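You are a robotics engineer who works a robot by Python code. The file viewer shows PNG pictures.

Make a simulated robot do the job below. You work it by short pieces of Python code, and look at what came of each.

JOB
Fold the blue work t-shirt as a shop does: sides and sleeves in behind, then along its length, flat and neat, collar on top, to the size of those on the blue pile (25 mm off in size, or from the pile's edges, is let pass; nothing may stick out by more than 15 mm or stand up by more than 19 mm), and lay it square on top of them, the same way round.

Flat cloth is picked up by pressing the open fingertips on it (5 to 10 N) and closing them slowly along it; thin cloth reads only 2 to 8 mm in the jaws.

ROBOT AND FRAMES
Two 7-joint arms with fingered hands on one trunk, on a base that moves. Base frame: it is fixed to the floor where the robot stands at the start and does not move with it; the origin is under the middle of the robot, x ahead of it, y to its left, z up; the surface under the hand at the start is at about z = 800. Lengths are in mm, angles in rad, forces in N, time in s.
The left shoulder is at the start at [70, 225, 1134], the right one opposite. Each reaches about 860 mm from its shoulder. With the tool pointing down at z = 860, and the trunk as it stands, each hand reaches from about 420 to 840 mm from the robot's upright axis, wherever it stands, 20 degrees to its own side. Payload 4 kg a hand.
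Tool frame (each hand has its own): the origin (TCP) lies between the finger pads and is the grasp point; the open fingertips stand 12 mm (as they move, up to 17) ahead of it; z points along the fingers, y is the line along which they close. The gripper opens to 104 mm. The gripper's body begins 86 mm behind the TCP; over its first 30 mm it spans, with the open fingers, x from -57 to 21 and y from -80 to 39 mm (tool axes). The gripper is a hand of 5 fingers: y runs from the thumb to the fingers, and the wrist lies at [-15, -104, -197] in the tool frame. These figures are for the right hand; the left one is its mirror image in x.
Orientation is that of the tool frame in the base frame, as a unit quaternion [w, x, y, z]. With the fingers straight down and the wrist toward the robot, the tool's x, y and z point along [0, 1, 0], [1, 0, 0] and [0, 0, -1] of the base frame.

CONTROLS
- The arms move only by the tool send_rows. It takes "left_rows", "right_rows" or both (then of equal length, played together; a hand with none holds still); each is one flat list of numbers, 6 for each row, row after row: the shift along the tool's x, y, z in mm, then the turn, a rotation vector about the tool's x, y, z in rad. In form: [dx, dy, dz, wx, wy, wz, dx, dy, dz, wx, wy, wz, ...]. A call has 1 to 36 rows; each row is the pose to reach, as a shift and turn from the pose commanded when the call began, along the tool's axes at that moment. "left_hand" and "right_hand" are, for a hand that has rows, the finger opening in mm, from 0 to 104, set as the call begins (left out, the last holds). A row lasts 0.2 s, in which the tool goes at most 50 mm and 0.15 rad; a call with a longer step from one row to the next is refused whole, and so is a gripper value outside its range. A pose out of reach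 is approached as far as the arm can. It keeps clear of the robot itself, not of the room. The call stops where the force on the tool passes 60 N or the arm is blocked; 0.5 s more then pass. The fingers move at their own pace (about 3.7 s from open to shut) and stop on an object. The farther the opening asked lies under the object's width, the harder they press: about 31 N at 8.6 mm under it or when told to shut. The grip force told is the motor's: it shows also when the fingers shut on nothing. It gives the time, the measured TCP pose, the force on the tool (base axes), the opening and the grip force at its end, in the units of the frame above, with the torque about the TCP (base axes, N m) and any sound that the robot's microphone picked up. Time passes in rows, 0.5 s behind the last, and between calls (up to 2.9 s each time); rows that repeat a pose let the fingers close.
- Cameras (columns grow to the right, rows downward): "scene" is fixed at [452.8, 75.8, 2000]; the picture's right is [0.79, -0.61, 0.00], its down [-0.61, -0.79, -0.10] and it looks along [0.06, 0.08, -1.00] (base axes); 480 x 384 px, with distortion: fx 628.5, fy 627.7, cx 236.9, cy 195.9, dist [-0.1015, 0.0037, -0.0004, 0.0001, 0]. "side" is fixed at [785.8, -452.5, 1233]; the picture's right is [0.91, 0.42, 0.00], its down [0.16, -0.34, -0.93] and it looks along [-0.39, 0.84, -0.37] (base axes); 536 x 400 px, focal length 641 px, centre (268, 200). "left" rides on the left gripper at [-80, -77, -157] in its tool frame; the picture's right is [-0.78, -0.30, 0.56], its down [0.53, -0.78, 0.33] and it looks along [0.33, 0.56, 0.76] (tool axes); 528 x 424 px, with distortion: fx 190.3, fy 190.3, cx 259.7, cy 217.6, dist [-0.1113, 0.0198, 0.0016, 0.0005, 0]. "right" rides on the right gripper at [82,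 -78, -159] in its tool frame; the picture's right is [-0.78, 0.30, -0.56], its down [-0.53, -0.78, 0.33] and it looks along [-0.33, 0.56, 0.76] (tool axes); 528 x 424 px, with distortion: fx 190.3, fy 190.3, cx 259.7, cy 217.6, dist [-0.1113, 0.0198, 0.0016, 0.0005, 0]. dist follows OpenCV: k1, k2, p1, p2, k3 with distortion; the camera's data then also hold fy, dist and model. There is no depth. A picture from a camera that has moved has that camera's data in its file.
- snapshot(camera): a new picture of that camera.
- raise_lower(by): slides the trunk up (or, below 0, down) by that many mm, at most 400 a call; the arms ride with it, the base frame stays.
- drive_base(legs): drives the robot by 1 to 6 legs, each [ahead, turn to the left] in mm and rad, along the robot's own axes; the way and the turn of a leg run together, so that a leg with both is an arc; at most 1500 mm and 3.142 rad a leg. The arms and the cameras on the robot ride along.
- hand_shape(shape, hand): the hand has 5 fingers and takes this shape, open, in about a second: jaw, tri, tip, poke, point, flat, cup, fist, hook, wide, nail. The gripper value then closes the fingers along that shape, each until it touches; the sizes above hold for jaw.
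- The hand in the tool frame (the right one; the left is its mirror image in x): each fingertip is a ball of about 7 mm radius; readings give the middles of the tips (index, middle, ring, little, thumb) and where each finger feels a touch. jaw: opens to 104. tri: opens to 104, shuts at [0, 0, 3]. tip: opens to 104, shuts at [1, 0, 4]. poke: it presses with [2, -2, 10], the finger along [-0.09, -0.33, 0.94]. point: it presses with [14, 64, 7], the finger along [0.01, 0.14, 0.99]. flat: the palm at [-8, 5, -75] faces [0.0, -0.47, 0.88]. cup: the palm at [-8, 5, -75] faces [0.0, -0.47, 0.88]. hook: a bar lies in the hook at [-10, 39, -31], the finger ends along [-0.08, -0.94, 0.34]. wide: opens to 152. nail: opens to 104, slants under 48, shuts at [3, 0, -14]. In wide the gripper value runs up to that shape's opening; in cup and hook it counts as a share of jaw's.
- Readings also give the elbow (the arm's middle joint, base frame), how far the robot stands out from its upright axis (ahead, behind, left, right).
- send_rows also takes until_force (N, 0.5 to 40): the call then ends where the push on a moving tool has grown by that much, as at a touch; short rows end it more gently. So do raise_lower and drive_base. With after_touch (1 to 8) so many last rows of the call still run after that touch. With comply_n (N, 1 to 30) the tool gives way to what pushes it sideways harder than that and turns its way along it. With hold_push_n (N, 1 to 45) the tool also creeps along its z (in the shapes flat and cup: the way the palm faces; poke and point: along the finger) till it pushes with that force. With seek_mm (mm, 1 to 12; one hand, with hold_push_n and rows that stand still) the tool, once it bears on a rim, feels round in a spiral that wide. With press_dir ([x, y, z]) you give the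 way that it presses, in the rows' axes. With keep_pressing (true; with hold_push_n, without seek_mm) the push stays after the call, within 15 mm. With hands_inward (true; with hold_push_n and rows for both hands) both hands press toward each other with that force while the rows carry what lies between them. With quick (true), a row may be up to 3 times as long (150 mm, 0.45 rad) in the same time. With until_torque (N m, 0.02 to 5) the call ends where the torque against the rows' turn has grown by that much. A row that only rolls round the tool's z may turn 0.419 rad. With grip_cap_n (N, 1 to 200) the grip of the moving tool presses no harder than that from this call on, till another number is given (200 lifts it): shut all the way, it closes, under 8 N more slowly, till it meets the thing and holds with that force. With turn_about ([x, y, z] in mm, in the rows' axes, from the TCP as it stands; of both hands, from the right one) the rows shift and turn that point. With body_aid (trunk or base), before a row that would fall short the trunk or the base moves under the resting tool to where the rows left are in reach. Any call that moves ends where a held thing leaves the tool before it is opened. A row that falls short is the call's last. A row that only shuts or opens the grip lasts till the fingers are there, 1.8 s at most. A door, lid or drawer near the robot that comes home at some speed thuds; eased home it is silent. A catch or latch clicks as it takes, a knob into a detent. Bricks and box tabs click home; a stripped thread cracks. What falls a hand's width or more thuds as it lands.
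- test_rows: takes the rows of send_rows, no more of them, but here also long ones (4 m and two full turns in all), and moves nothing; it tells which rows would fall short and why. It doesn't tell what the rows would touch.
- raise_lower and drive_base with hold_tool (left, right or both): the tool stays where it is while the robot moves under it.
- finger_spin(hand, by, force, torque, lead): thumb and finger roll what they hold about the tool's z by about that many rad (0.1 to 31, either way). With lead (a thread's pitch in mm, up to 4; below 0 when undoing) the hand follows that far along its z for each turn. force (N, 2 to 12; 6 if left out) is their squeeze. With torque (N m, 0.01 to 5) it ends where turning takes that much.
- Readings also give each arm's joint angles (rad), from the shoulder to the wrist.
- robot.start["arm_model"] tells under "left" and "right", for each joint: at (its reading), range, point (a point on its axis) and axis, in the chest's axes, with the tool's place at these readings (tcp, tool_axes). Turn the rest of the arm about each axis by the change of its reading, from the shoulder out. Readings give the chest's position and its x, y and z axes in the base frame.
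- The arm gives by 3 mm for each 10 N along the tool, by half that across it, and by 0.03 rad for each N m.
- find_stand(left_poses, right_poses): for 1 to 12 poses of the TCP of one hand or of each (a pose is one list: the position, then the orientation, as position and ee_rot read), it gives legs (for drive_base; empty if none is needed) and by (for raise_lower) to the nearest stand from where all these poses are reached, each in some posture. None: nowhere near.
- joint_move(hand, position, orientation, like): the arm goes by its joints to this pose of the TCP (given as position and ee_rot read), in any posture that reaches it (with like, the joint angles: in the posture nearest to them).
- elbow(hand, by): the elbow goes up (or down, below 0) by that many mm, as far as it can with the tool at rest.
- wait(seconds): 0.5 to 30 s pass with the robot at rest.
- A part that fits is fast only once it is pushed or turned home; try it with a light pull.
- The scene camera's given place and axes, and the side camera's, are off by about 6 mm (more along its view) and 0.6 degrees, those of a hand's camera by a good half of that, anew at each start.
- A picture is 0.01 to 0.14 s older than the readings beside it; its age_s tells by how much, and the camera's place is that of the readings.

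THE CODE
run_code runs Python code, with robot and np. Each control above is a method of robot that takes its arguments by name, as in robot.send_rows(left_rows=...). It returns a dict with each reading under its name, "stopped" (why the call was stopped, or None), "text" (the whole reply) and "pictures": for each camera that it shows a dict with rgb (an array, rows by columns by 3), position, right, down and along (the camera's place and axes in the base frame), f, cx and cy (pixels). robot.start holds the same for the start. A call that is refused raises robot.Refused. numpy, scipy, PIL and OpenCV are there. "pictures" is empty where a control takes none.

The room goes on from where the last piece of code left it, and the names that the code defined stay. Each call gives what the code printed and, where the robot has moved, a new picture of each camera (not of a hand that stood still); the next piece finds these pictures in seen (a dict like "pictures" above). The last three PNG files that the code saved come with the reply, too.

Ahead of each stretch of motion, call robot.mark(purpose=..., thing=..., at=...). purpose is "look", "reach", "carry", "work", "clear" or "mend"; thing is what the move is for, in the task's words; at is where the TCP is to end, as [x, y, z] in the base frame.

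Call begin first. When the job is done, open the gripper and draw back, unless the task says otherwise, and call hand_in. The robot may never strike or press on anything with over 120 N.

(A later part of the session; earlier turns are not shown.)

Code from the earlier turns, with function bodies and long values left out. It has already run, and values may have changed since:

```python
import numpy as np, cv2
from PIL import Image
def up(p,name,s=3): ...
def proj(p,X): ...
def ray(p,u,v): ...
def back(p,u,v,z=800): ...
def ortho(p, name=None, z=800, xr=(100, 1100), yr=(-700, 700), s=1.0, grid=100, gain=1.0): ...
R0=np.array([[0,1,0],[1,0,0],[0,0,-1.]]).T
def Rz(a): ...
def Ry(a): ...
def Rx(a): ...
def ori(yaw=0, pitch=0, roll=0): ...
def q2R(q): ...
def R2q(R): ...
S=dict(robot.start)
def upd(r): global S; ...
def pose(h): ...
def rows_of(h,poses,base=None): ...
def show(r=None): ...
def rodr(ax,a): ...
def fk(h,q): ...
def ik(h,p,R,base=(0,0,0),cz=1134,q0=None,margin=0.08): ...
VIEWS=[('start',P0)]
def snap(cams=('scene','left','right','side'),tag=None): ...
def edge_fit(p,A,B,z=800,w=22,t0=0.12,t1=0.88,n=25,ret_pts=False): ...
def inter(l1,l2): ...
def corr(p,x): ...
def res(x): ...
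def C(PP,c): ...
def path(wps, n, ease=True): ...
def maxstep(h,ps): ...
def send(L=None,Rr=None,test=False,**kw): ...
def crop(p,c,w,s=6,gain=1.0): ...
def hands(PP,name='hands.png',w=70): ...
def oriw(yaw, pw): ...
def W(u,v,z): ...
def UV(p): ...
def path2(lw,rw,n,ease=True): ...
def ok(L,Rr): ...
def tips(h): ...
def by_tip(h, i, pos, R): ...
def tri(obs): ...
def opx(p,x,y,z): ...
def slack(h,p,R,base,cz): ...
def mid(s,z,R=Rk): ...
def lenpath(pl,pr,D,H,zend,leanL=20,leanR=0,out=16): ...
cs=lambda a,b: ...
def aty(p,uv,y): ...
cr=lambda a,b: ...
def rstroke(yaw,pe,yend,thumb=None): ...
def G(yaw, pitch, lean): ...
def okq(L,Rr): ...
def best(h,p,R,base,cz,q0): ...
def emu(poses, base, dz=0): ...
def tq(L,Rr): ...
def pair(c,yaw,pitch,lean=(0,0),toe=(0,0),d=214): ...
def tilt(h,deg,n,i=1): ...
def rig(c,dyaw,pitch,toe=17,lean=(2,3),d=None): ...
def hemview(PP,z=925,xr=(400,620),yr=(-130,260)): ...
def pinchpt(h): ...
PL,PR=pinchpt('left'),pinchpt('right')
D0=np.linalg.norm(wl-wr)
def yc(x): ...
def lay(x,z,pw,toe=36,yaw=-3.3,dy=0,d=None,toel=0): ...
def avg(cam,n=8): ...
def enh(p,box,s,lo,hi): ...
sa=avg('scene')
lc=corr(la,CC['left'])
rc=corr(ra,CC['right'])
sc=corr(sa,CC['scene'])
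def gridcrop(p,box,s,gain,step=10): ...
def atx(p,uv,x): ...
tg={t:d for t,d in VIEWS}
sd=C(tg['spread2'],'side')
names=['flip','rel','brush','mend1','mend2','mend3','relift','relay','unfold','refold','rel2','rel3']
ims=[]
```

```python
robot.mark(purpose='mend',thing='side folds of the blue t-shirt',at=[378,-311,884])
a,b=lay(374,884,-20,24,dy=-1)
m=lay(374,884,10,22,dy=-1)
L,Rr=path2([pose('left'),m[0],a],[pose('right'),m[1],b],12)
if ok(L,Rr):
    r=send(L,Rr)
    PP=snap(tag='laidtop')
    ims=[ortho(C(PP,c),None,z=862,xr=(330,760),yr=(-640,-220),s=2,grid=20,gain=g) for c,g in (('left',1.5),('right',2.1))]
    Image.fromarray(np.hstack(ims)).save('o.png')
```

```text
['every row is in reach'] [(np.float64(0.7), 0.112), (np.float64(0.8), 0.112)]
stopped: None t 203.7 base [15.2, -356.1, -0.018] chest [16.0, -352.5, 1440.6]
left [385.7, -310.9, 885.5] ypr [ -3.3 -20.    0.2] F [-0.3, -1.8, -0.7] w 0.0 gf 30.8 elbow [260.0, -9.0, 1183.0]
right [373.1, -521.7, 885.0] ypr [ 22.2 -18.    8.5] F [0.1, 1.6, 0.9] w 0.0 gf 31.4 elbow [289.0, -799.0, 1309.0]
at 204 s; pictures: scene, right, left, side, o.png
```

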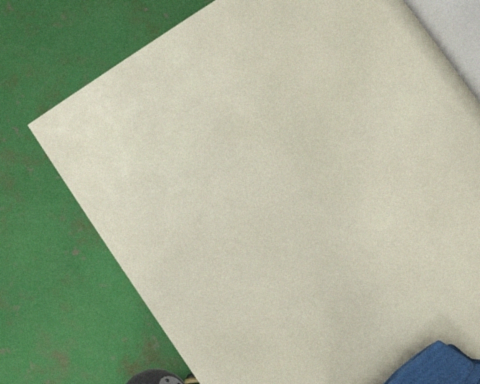

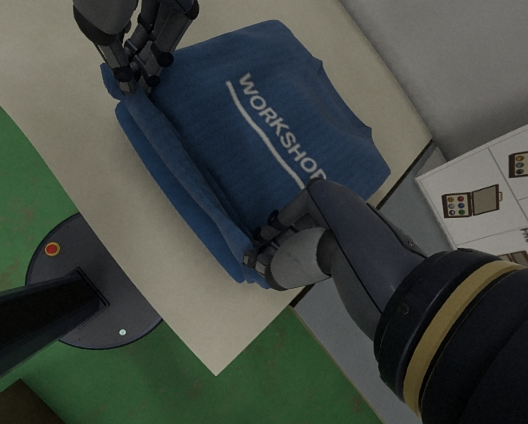

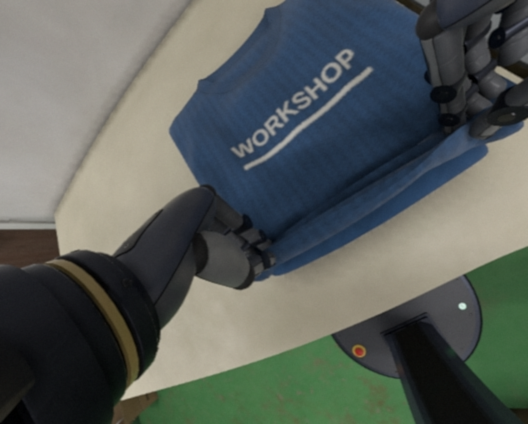

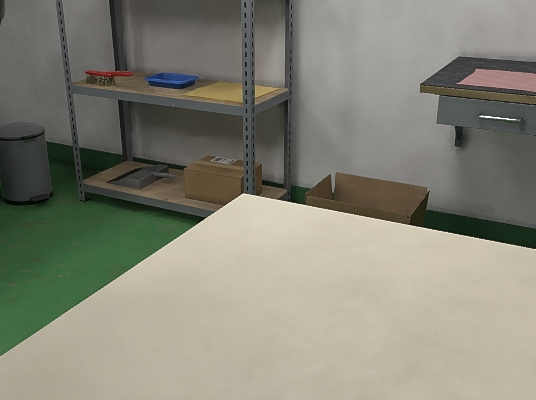

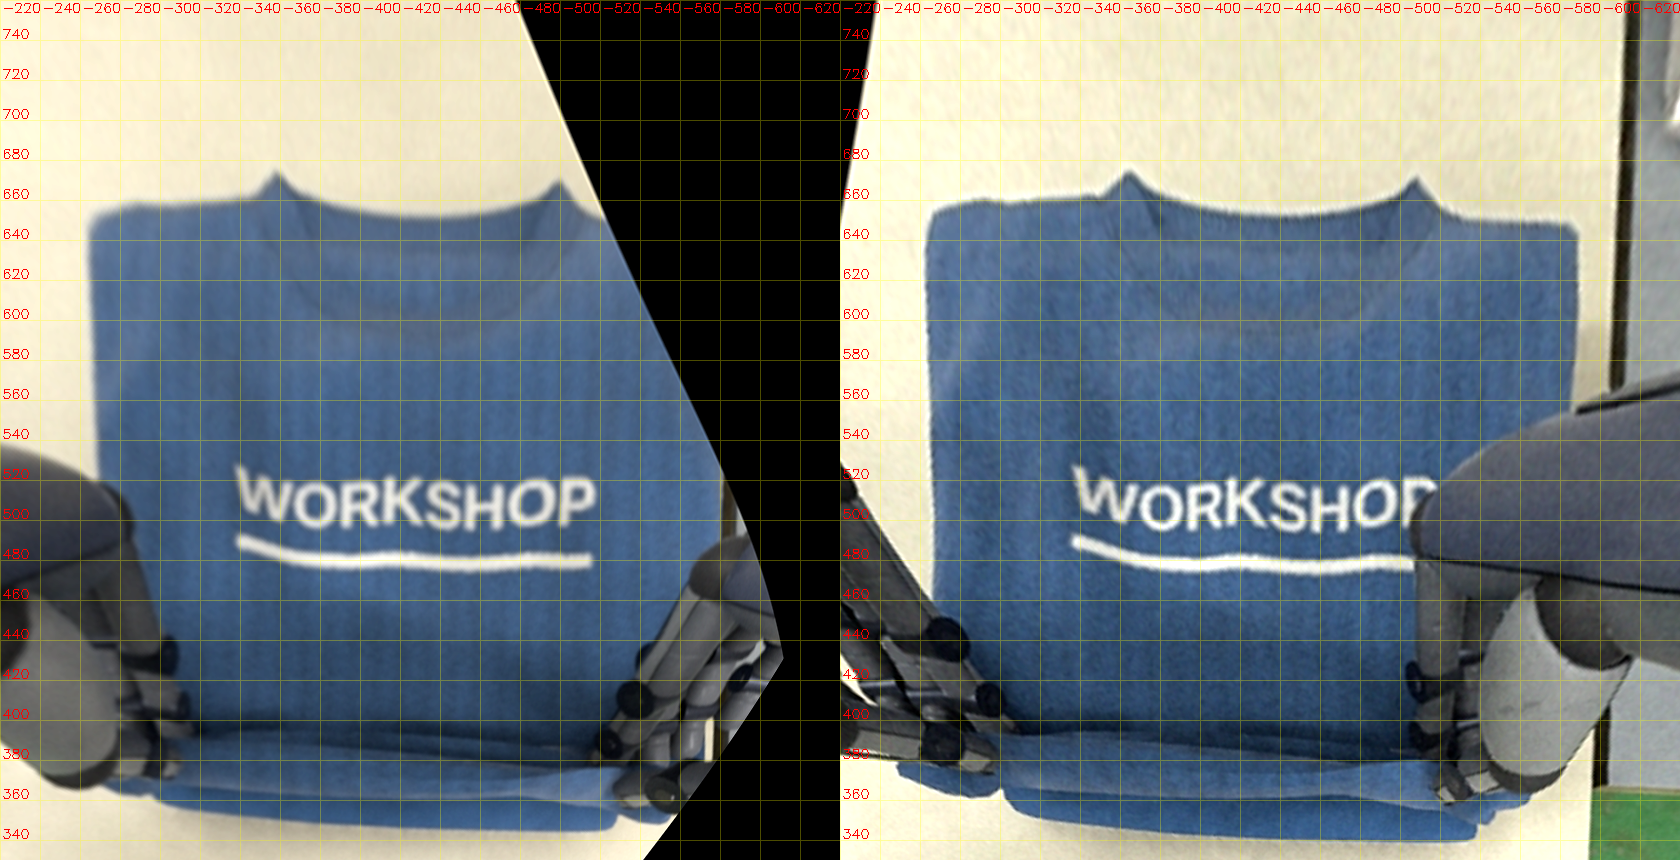

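```python
def layw(x,y,z,pw,toe=24,yaw=0,d=None,toel=0):
    d=d or D0-2
    c=np.array([x,y,z]); e=Rz(yaw)@np.array([0,1,0.])
    Rl=Rz(yaw)@Ry(-pw)@Rz(-toel)@R0; Rr_=Rz(yaw)@Ry(-pw)@Rz(toe)@R0
    return (c+e*d/2-Rl@PL,Rl),(c-e*d/2-Rr_@PR,Rr_)
up_=[layw(430,-415,980,-10,yaw=-3),layw(500,-395,1110,-5,yaw=-2),layw(510,-356,1225,-5,yaw=-1)]
FD=[(290,1175,-20),(300,1145,-20),(352,1100,-20),(442,1031,-22),(552,920,-25),(596,860,-25),(616,820,-25)]
for bx,dz in ((-40,-100),(-80,-100),(-120,-100),(-40,-160),(-80,-160),(-10,-130)):
    Q=[layw(x,100,z,pw) for x,z,pw in FD]
    print(bx,dz,tq([p[0] for p in up_]+emu([p[0] for p in Q],(bx,100,0),dz),[p[1] for p in up_]+emu([p[1] for p in Q],(bx,100,0),dz)))
```

```text
-40 -100 ['left hand would fall short: row 10 (row 10: the arm is stretched; short by 23.0 mm and 0.0 rad; the last pose is in reach with the trunk moved by -50.0 mm; with body_aid the robot looks for a place from which t', 'right hand would fall short: row 10 (row 10: the arm is stretched; short by 34.0 mm and 0.0 rad; the last pose is in reach with the trunk moved by -100.0 mm; with body_aid the robot looks for a place from which']
-80 -100 ['left hand would fall short: row 9, 10 (row 9: the arm is stretched; short by 22.0 mm and 0.0 rad; the last pose is in reach with the trunk moved by -200.0 mm; with body_aid the robot looks for a place from whic', 'right hand would fall short: row 9, 10 (row 9: the arm is stretched; short by 33.0 mm and 0.0 rad; the last pose is in reach with the trunk moved by -250.0 mm; with body_aid the robot looks for a place from whi']
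-120 -100 ['left hand would fall short: row 9, 10 (row 9: the arm is stretched; short by 67.0 mm and 0.0 rad; no clear posture reaches the last pose from here; it does with the base 100.0 mm ahead and 0.0 to the left and t', 'right hand would fall short: row 8, 9, 10 (row 8: the arm is stretched; short by 3.0 mm and 0.0 rad; no clear posture reaches the last pose from here; it does with the base 100.0 mm ahead and 0.0 to the left an']
-40 -160 ['every row is in reach']
-80 -160 ['left hand would fall short: row 10 (row 10: the arm is stretched; short by 42.0 mm and 0.0 rad; the last pose is in reach with the trunk moved by -100.0 mm; with body_aid the robot looks for a place from which ', 'right hand would fall short: row 9, 10 (row 9: the arm is stretched; short by 8.0 mm and 0.0 rad; the last pose is in reach with the trunk moved by -150.0 mm; with body_aid the robot looks for a place from whic']
-10 -130 ['every row is in reach']
at 204 s; pictures: scene, side
```

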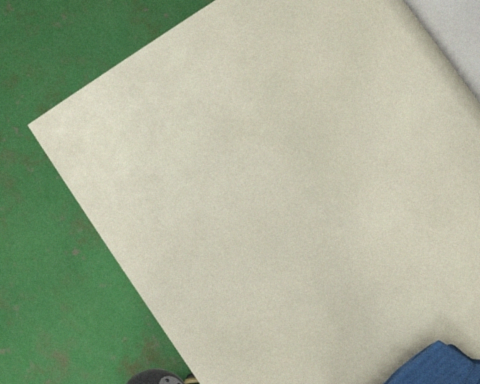

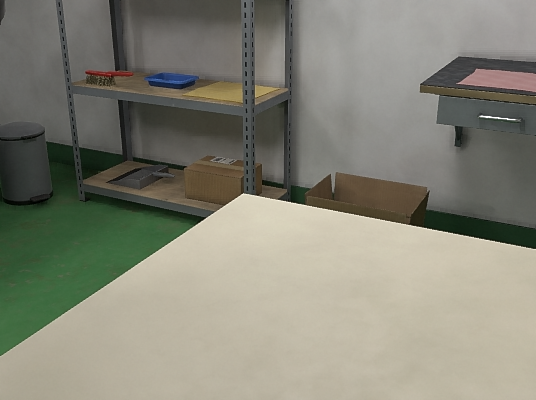

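```python
up_=[layw(425,-417,975,-12,yaw=-3),layw(490,-405,1100,-5,yaw=-2),layw(500,-385,1180,0,yaw=-1.5),layw(480,-364,1218,0,yaw=-1)]
Q=[layw(x,100,z,pw) for x,z,pw in FD]
B=(15.2,-356.1,-1.03)
t=tq(emu([pose('left')]+[p[0] for p in up_],B,-130)+emu([p[0] for p in Q],(-10,100,0),-130),emu([pose('right')]+[p[1] for p in up_],B,-130)+emu([p[1] for p in Q],(-10,100,0),-130))
print(t)
if 'every row' in t[0]:
    robot.mark(purpose='mend',thing='side folds of the blue t-shirt',at=[485,-259,1220])
    r=upd(robot.raise_lower(by=-130,hold_tool='both')); show(r)
    L,Rr=path2([pose('left')]+[p[0] for p in up_],[pose('right')]+[p[1] for p in up_],20)
    if ok(L,Rr):
        r=send(L,Rr)
        PP=snap(tag='relifted')
        hemview(PP,z=918,xr=(360,580),yr=(-560,-170))
```

```text
['every row is in reach']
stopped: None t 206.6 base [15.2, -356.1, -0.018] chest [15.6, -352.5, 1312.5]
left [385.6, -310.4, 885.5] ypr [ -3.3 -20.    0.2] F [-1.6, -2.8, -0.7] w 0.0 gf 30.8 elbow [291.0, 9.0, 1089.0]
right [372.8, -521.8, 885.7] ypr [ 22.1 -18.    8.4] F [0.4, 3.0, 0.5] w 0.0 gf 30.9 elbow [282.0, -836.0, 1259.0]
['every row is in reach'] [(np.float64(23.9), 0.028), (np.float64(24.2), 0.027)]
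stopped: None t 211.4 base [15.2, -356.1, -0.018] chest [15.9, -352.6, 1309.8]
left [486.1, -258.4, 1220.3] ypr [-0.8 -0.2 -0.3] F [-0.7, -1.6, -1.0] w 0.0 gf 30.7 elbow [364.0, 54.9, 1327.0]
right [482.5, -468.7, 1220.3] ypr [22.8 -0.1 -0.1] F [-1.0, 1.4, -0.4] w 0.0 gf 31.2 elbow [285.0, -814.0, 1421.0]
at 212 s; pictures: scene, right, left, side, x.png, o.png
```

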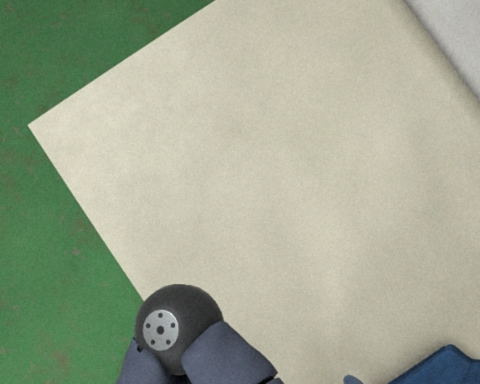

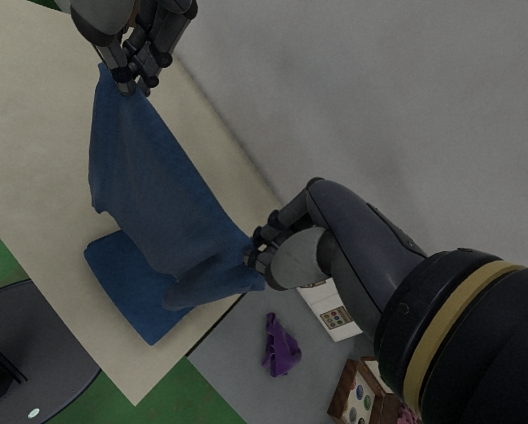

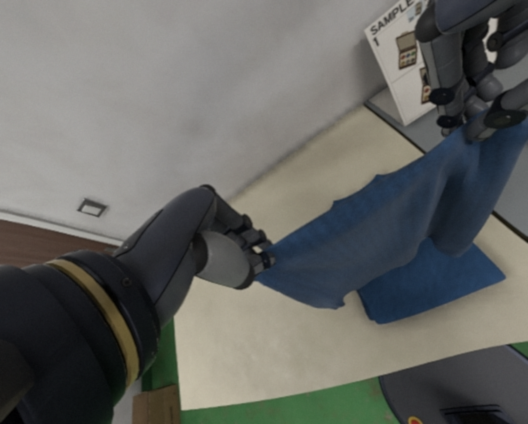

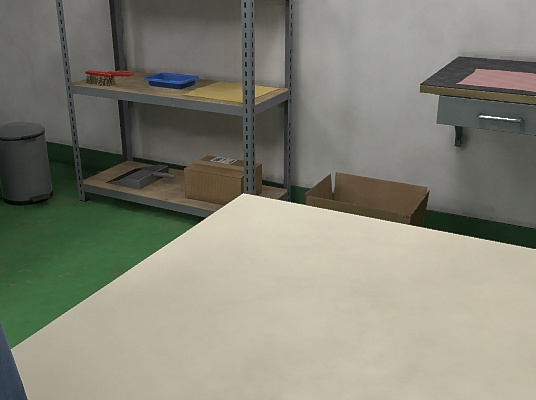

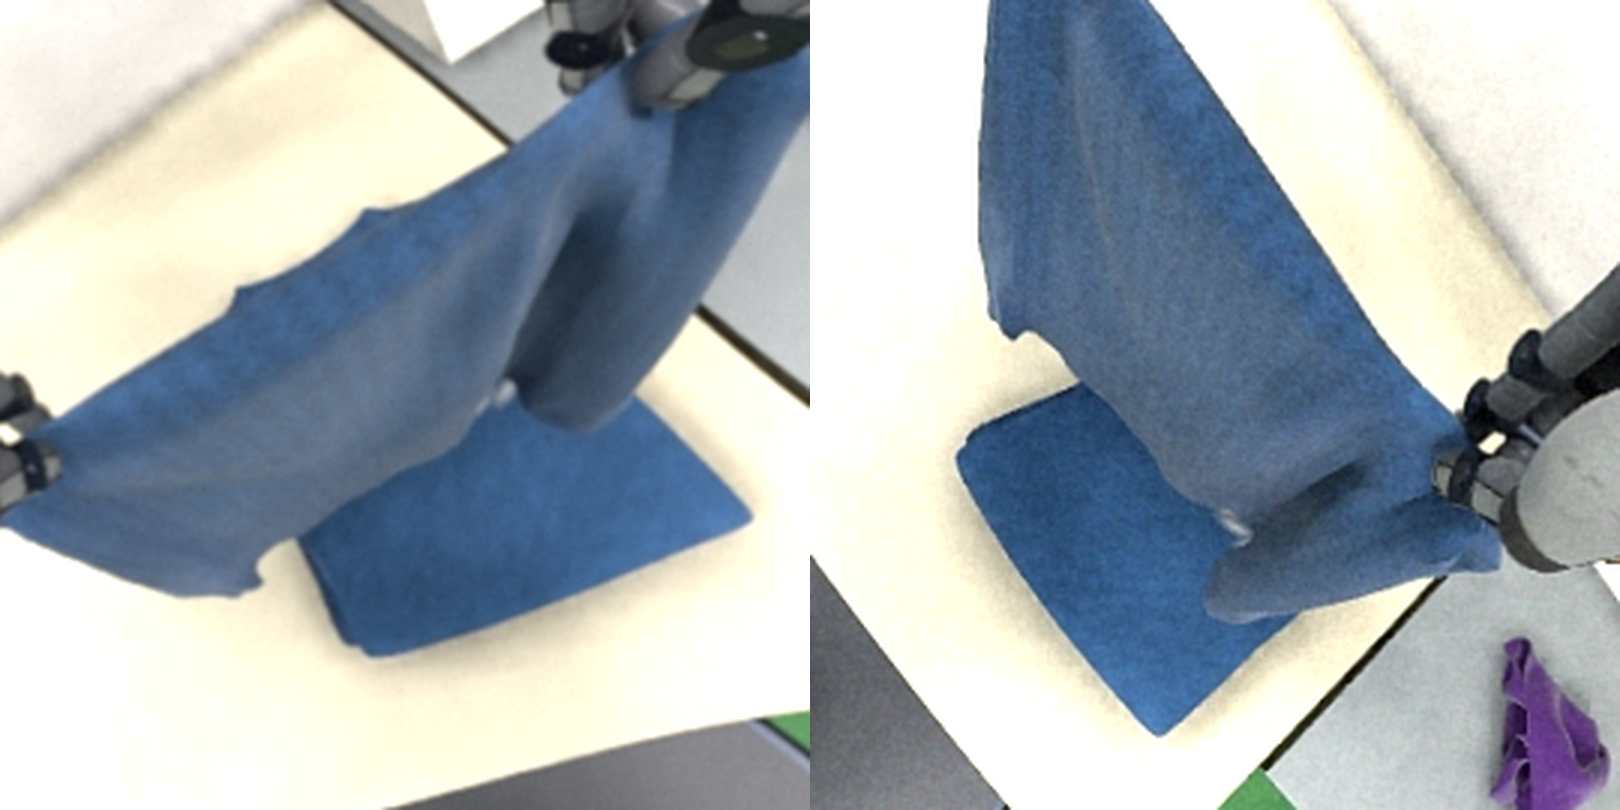

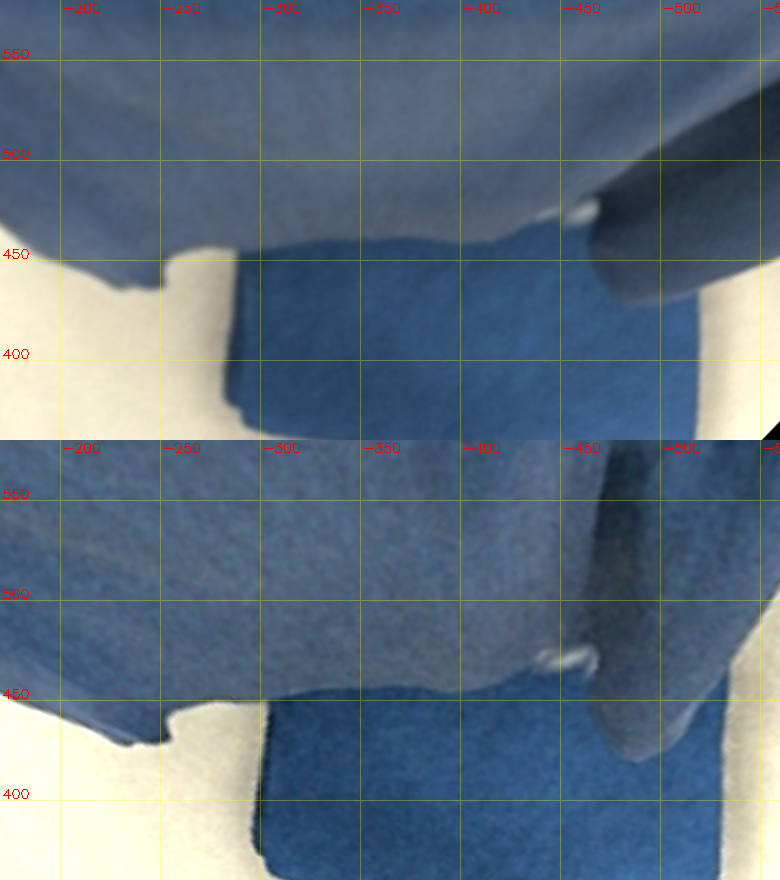

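```python
robot.mark(purpose='mend',thing='side folds of the blue t-shirt',at=[440,205,1220])
hd=np.arctan2(456,-42)
r=upd(robot.drive_base(legs=[[0,float(hd+0.018)],[458,0],[0,float(-hd-0.02)]])); show(r)
PP=snap(tag='back')
up(PP['side'],'side1.png',2)
```

```text
stopped: None t 223.9 base [-16.7, 103.8, -0.034] chest [-19.2, 106.6, 1309.8]
left [452.5, 194.4, 1219.9] ypr [-1.6  0.  -0.3] F [-0.6, -2.1, 0.1] w 0.0 gf 31.4 elbow [334.0, 509.0, 1326.0]
right [446.0, -15.6, 1219.5] ypr [22.  -0.2  0. ] F [-2.2, -0.5, -0.7] w 0.0 gf 31.0 elbow [244.0, -359.0, 1420.0]
at 225 s; pictures: scene, right, left, side, side1.png
```

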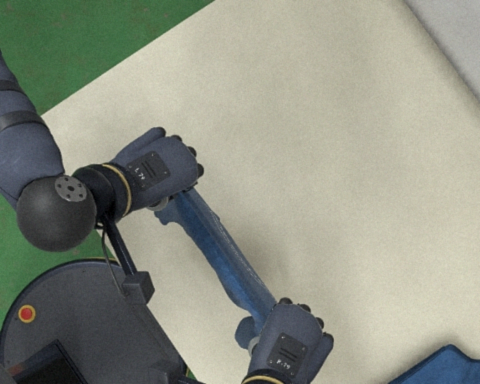

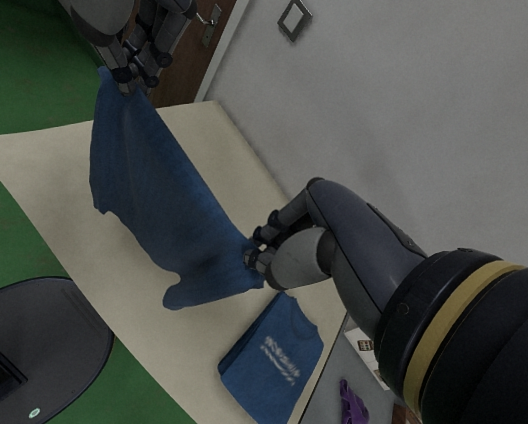

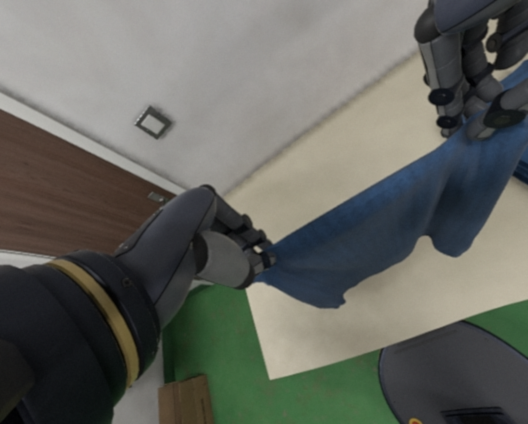

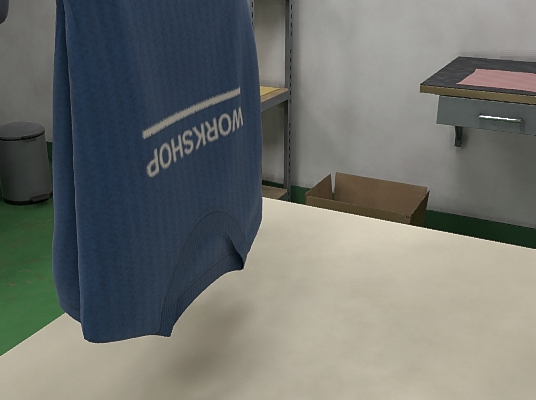

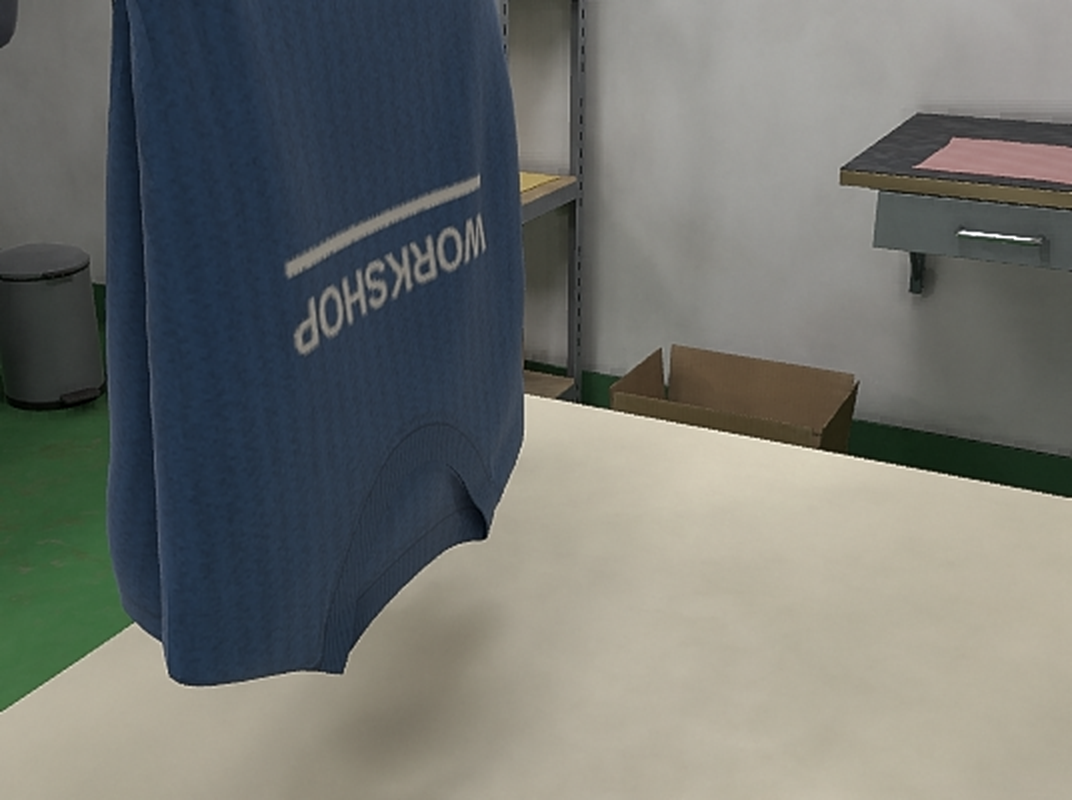

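```python
def yt(x): return 95-0.045*(x-450)
for x0 in (240,255,270):
    FD=[(340,1205,-10),(x0+8,1178,-20),(x0,1140,-22),(x0+30,1122,-22),(352,1096,-22),(442,1031,-22),(552,920,-25),(596,860,-25),(616,821,-25)]
    Q=[layw(x,yt(x),z,pw,yaw=-2.6,toe=24) for x,z,pw in FD]
    t=tq([p[0] for p in Q],[p[1] for p in Q]); print(x0,t)
    if 'every row' in t[0]: break
```

```text
240 ['left hand would fall short: row 2, 3, 4 (row 2: joint 4 at its end (1 is at the shoulder); short by 33.0 mm and 0.052 rad; another posture of the arm reaches the last pose; with body_aid the robot looks for a p', 'right hand would fall short: row 2, 3, 4 (row 2: joint 4 at its end (1 is at the shoulder); short by 37.0 mm and 0.07 rad; another posture of the arm reaches the last pose; with body_aid the robot looks for a p']
255 ['left hand would fall short: row 2, 3 (row 2: joint 4 at its end (1 is at the shoulder); short by 11.0 mm and 0.017 rad; another posture of the arm reaches the last pose; with body_aid the robot looks for a plac', 'right hand would fall short: row 2, 3 (row 2: joint 4 at its end (1 is at the shoulder); short by 17.0 mm and 0.035 rad; another posture of the arm reaches the last pose; with body_aid the robot looks for a pla']
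270 ['left hand would fall short: row 3 (row 3: joint 4 at its end (1 is at the shoulder); short by 11.0 mm and 0.0 rad; another posture of the arm reaches the last pose; with body_aid the robot looks for a place fro', 'right hand would fall short: row 3 (row 3: joint 4 at its end (1 is at the shoulder); short by 20.0 mm and 0.017 rad; another posture of the arm reaches the last pose; with body_aid the robot looks for a place ']
at 225 s; pictures: scene, side
```

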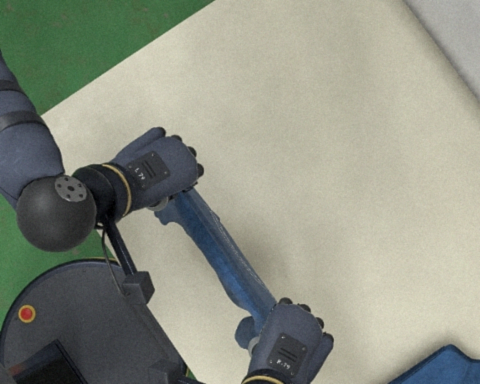

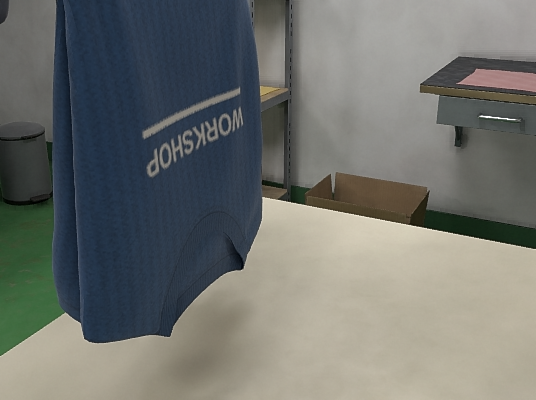

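```python
for x0,p0 in ((250,-36),(262,-36),(275,-34),(285,-30)):
    FD=[(350,1205,-15),(x0+10,1180,p0),(x0,1143,p0),(x0+30,1124,p0),(352,1096,-28),(442,1031,-24),(552,920,-25),(596,860,-25),(616,821,-25)]
    Q=[layw(x,yt(x),z,pw,yaw=-2.6,toe=24) for x,z,pw in FD]
    t=tq([p[0] for p in Q],[p[1] for p in Q]); print(x0,t)
    if 'every row' in t[0]: break
if 'every row' in t[0]:
    robot.mark(purpose='mend',thing='side folds of the blue t-shirt',at=[622,192,822])
    L,Rr=path2([pose('left')]+[p[0] for p in Q[:3]],[pose('right')]+[p[1] for p in Q[:3]],18)
    if ok(L,Rr):
        r=send(L,Rr)
        PP=snap(tag='fdstart')
        up(PP['side'],'side1.png',2)
```

```text
250 ['every row is in reach']
['every row is in reach'] [(np.float64(18.4), 0.062), (np.float64(18.5), 0.062)]
stopped: None t 228.9 base [-16.6, 103.8, -0.034] chest [-19.4, 106.0, 1309.7]
left [260.1, 208.0, 1143.0] ypr [ -2.6 -35.7  -0.1] F [-0.4, -2.2, -0.3] w 0.0 gf 31.3 elbow [321.0, 528.0, 1324.0]
right [249.6, -0.9, 1142.9] ypr [ 26.  -32.3  16.4] F [-1.7, 2.3, 0.4] w 0.0 gf 31.3 elbow [250.0, -365.0, 1392.0]
at 230 s; pictures: scene, right, left, side, side1.png
```

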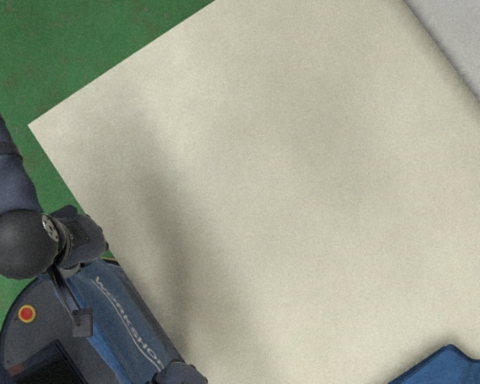

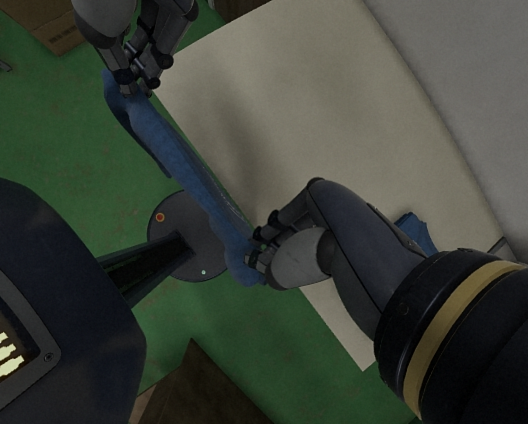

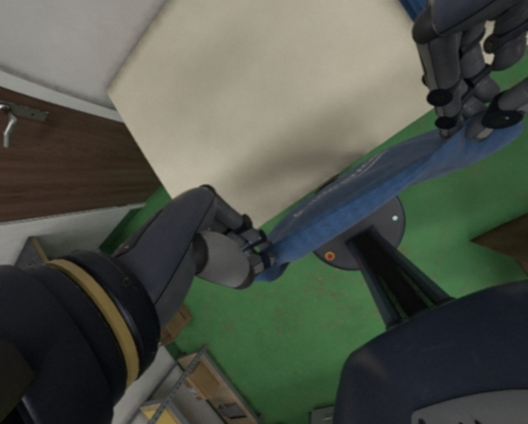

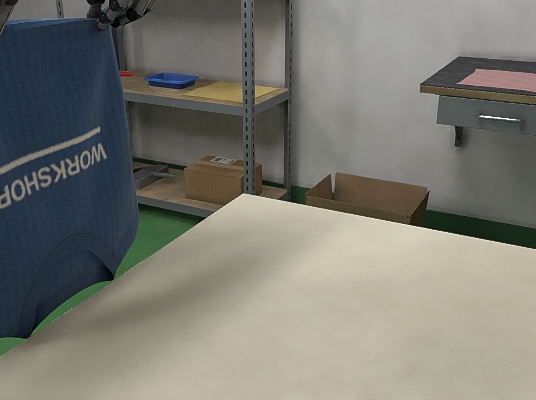

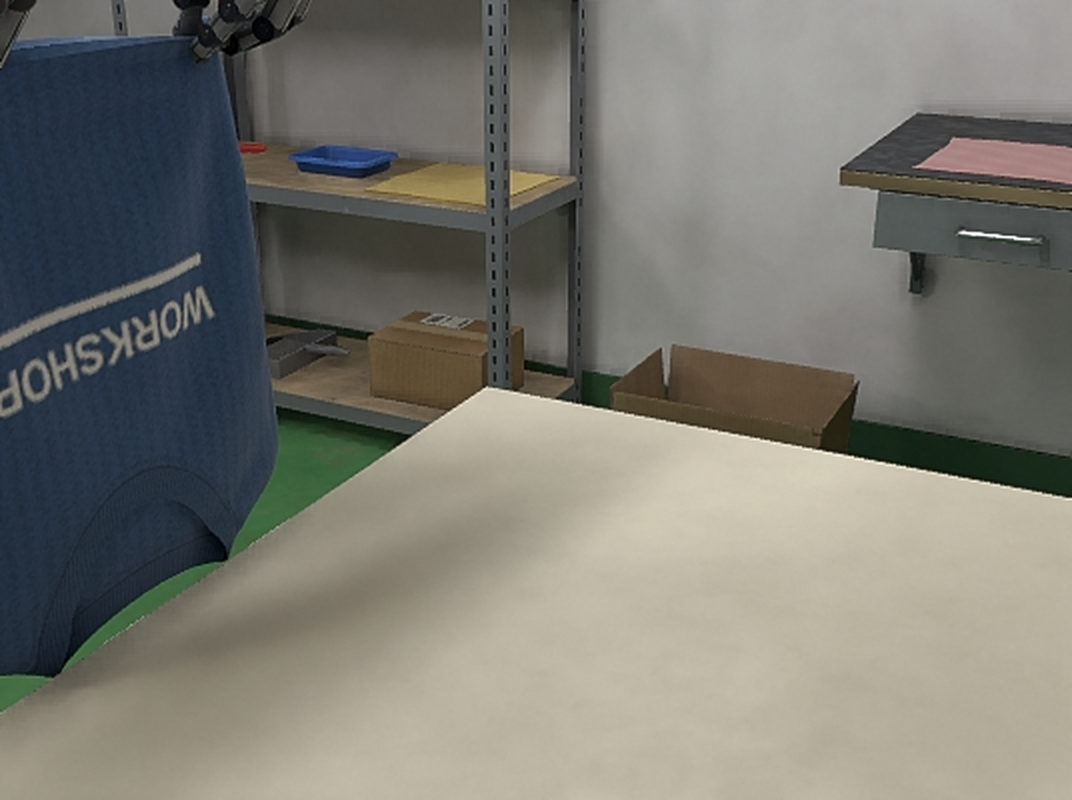

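```python
FD=[(275,1124,-36),(345,1094,-28),(432,1031,-24),(540,920,-25),(582,860,-25),(602,822,-25)]
Q=[layw(x,yt(x),z,pw,yaw=-2.6,toe=to) for (x,z,pw),to in zip(FD,(24,24,22,20,17,15))]
L,Rr=path2([pose('left')]+[p[0] for p in Q],[pose('right')]+[p[1] for p in Q],26)
print([np.round(p+np.array(S[h+'_fingertips'])@R.T) for h,(p,R) in zip(('left','right'),Q[-1])])
if ok(L,Rr):
    r=send(L,Rr)
    PP=snap(tag='fdlaid')
    up(PP['side'],'side1.png',2)
    ortho(C(PP,'scene'),'o.png',z=815,xr=(200,720),yr=(-120,320),s=2,grid=50,gain=1.5)
```

```text
[array([[613., 187., 816.],
       [609., 205., 821.],
       [613., 221., 823.],
       [620., 235., 833.],
       [602., 189., 825.]]), array([[603.,  -9., 817.],
       [601., -29., 819.],
       [607., -44., 820.],
       [617., -59., 829.],
       [591., -15., 826.]])]
['every row is in reach'] [(np.float64(23.4), 0.035), (np.float64(23.4), 0.035)]
stopped: None t 235.5 base [-16.6, 103.8, -0.034] chest [-20.0, 105.9, 1310.0]
left [609.8, 193.5, 821.1] ypr [ -2.7 -25.4   0.1] F [-2.1, -1.1, 3.6] w 0.0 gf 30.9 elbow [355.0, 352.9, 1167.0]
right [601.4, -16.4, 822.6] ypr [ 13.8 -24.1   6.8] F [-2.2, 4.1, 1.7] w 0.0 gf 31.3 elbow [346.0, -173.0, 1188.0]
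at 236 s; pictures: scene, right, left, side, side1.png, o.png
```

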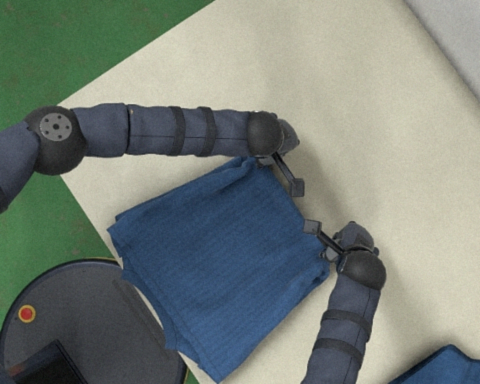

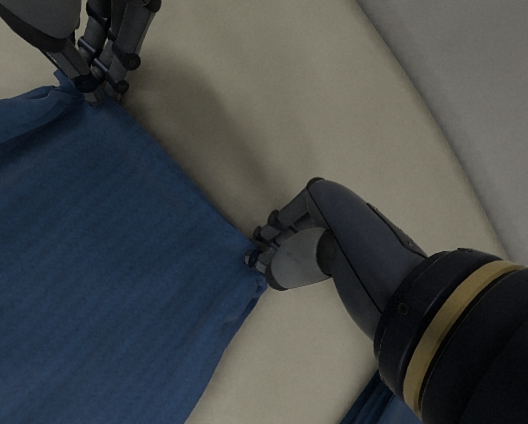

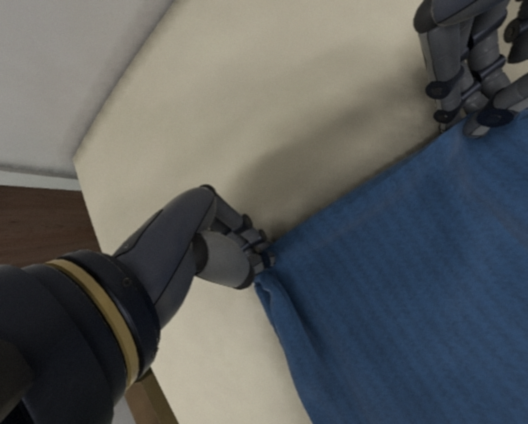

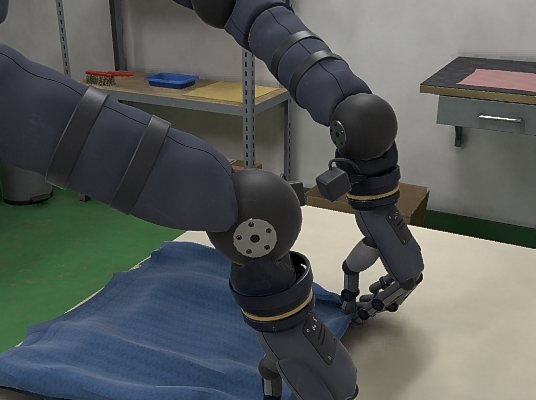

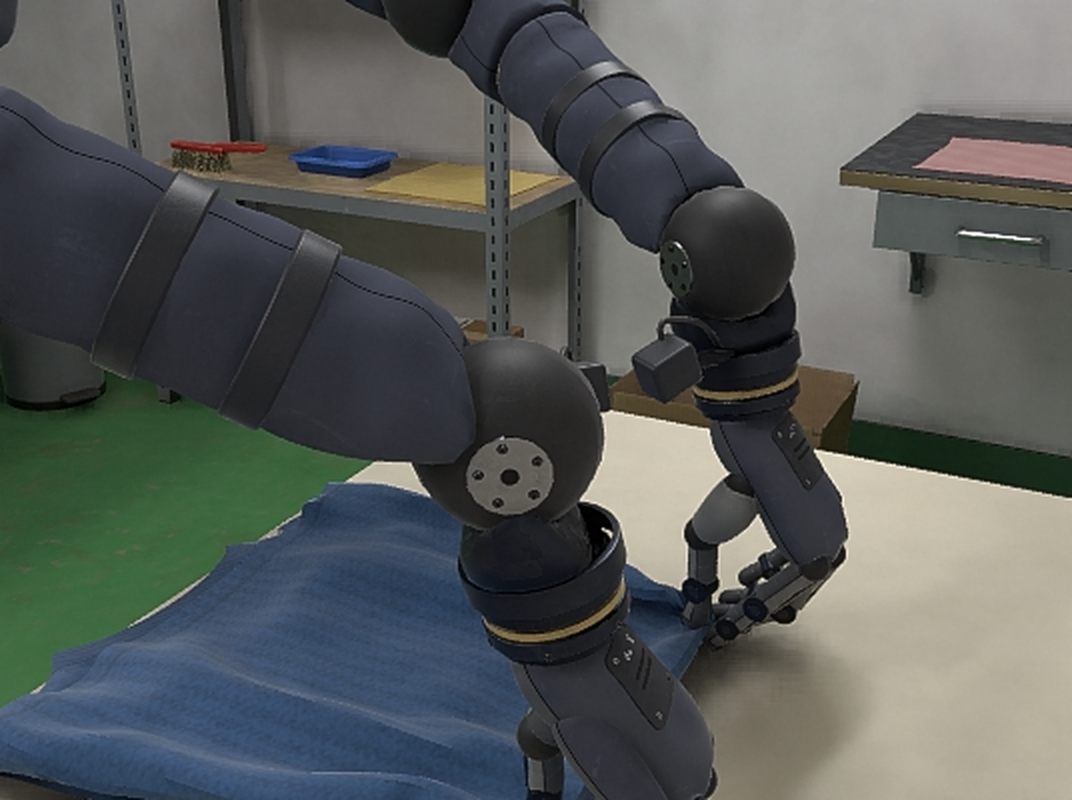

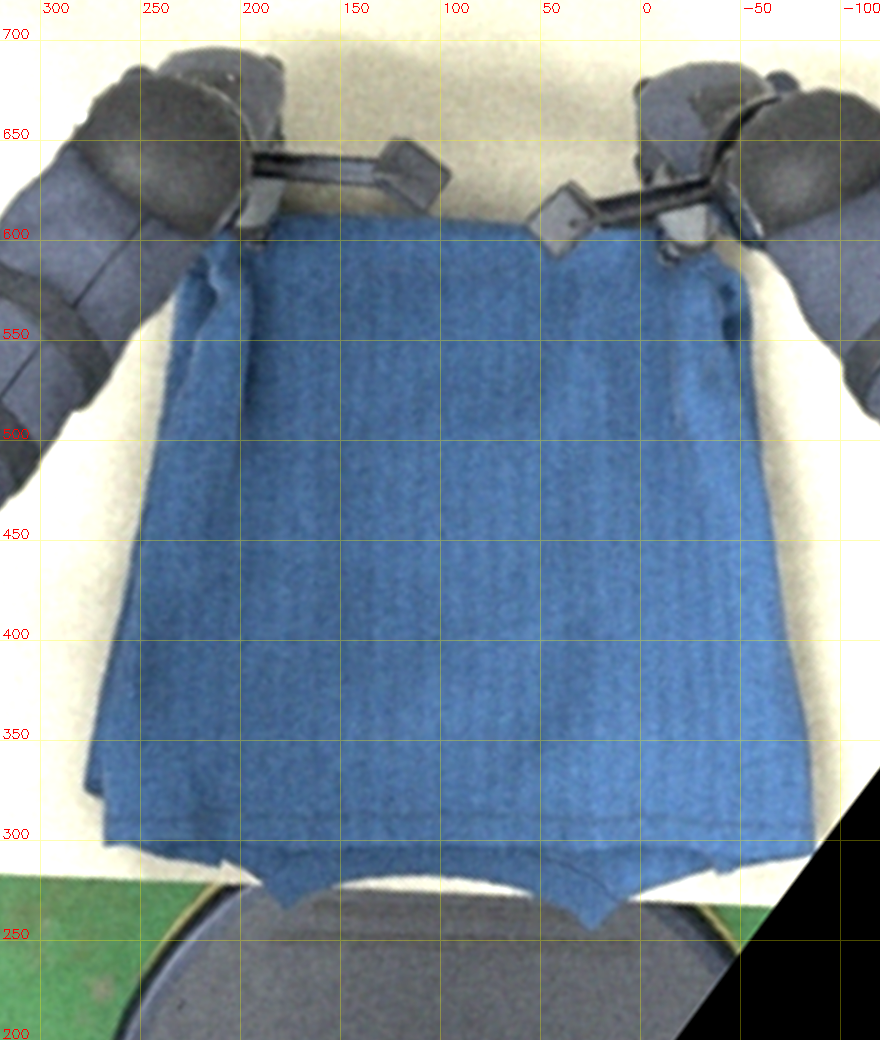

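```python
robot.mark(purpose='mend',thing='hem of the blue t-shirt',at=[300,235,880])
pl,Rl=pose('left'); pr,Rr_=pose('right')
lw=[(pl,Rl),(pl+[3,0,3],Rl),(pl+[14,0,14],ori(-2.6,-18,0)),(pl+[0,5,70],ori(-3,-10,0)),([400,232,905],ori(-3,0,0)),([300,236,880],ori(-3,0,0))]
rw=[(pr,Rr_),(pr+[3,0,3],Rr_),(pr+[14,0,14],ori(12,-18,4)),(pr+[0,-5,70],ori(8,-10,2)),([395,-50,905],ori(0,0,0)),([292,-54,880],ori(-3,0,0))]
L1,R1=path2(lw[:3],rw[:3],6,ease=False)
L2,R2=path2(lw[2:],rw[2:],16)
L=L1+L2; Rr=R1+R2
if ok(L,Rr):
    r=send(L,Rr,left_hand=32,right_hand=32)
    PP=snap(tag='hem2pre')
    ims=[ortho(C(PP,c),None,z=812,xr=(240,400),yr=(-120,310),s=3,grid=20,gain=g) for c,g in (('left',1.6),('right',2.2))]
    Image.fromarray(np.vstack(ims)).save('o.png')
    ortho(C(PP,'scene'),'o2.png',z=815,xr=(200,720),yr=(-120,320),s=2,grid=50,gain=1.5)
    up(PP['side'],'side1.png',2)
```

```text
['every row is in reach'] [(np.float64(35.4), 0.051), (np.float64(34.7), 0.057)]
stopped: None t 241.5 base [-16.7, 103.8, -0.034] chest [-19.4, 106.0, 1309.7]
left [301.0, 234.7, 879.2] ypr [-3. -0.  0.] F [-1.4, -0.5, 0.0] w 32.8 gf 0.1 elbow [247.0, 551.0, 1155.0]
right [293.0, -54.3, 880.1] ypr [-2.9 -0.   0.2] F [-3.4, -2.3, -1.5] w 31.0 gf 0.1 elbow [254.0, -346.0, 1191.0]
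at 242 s; pictures: scene, right, left, side, o.png, o2.png, side1.png
```

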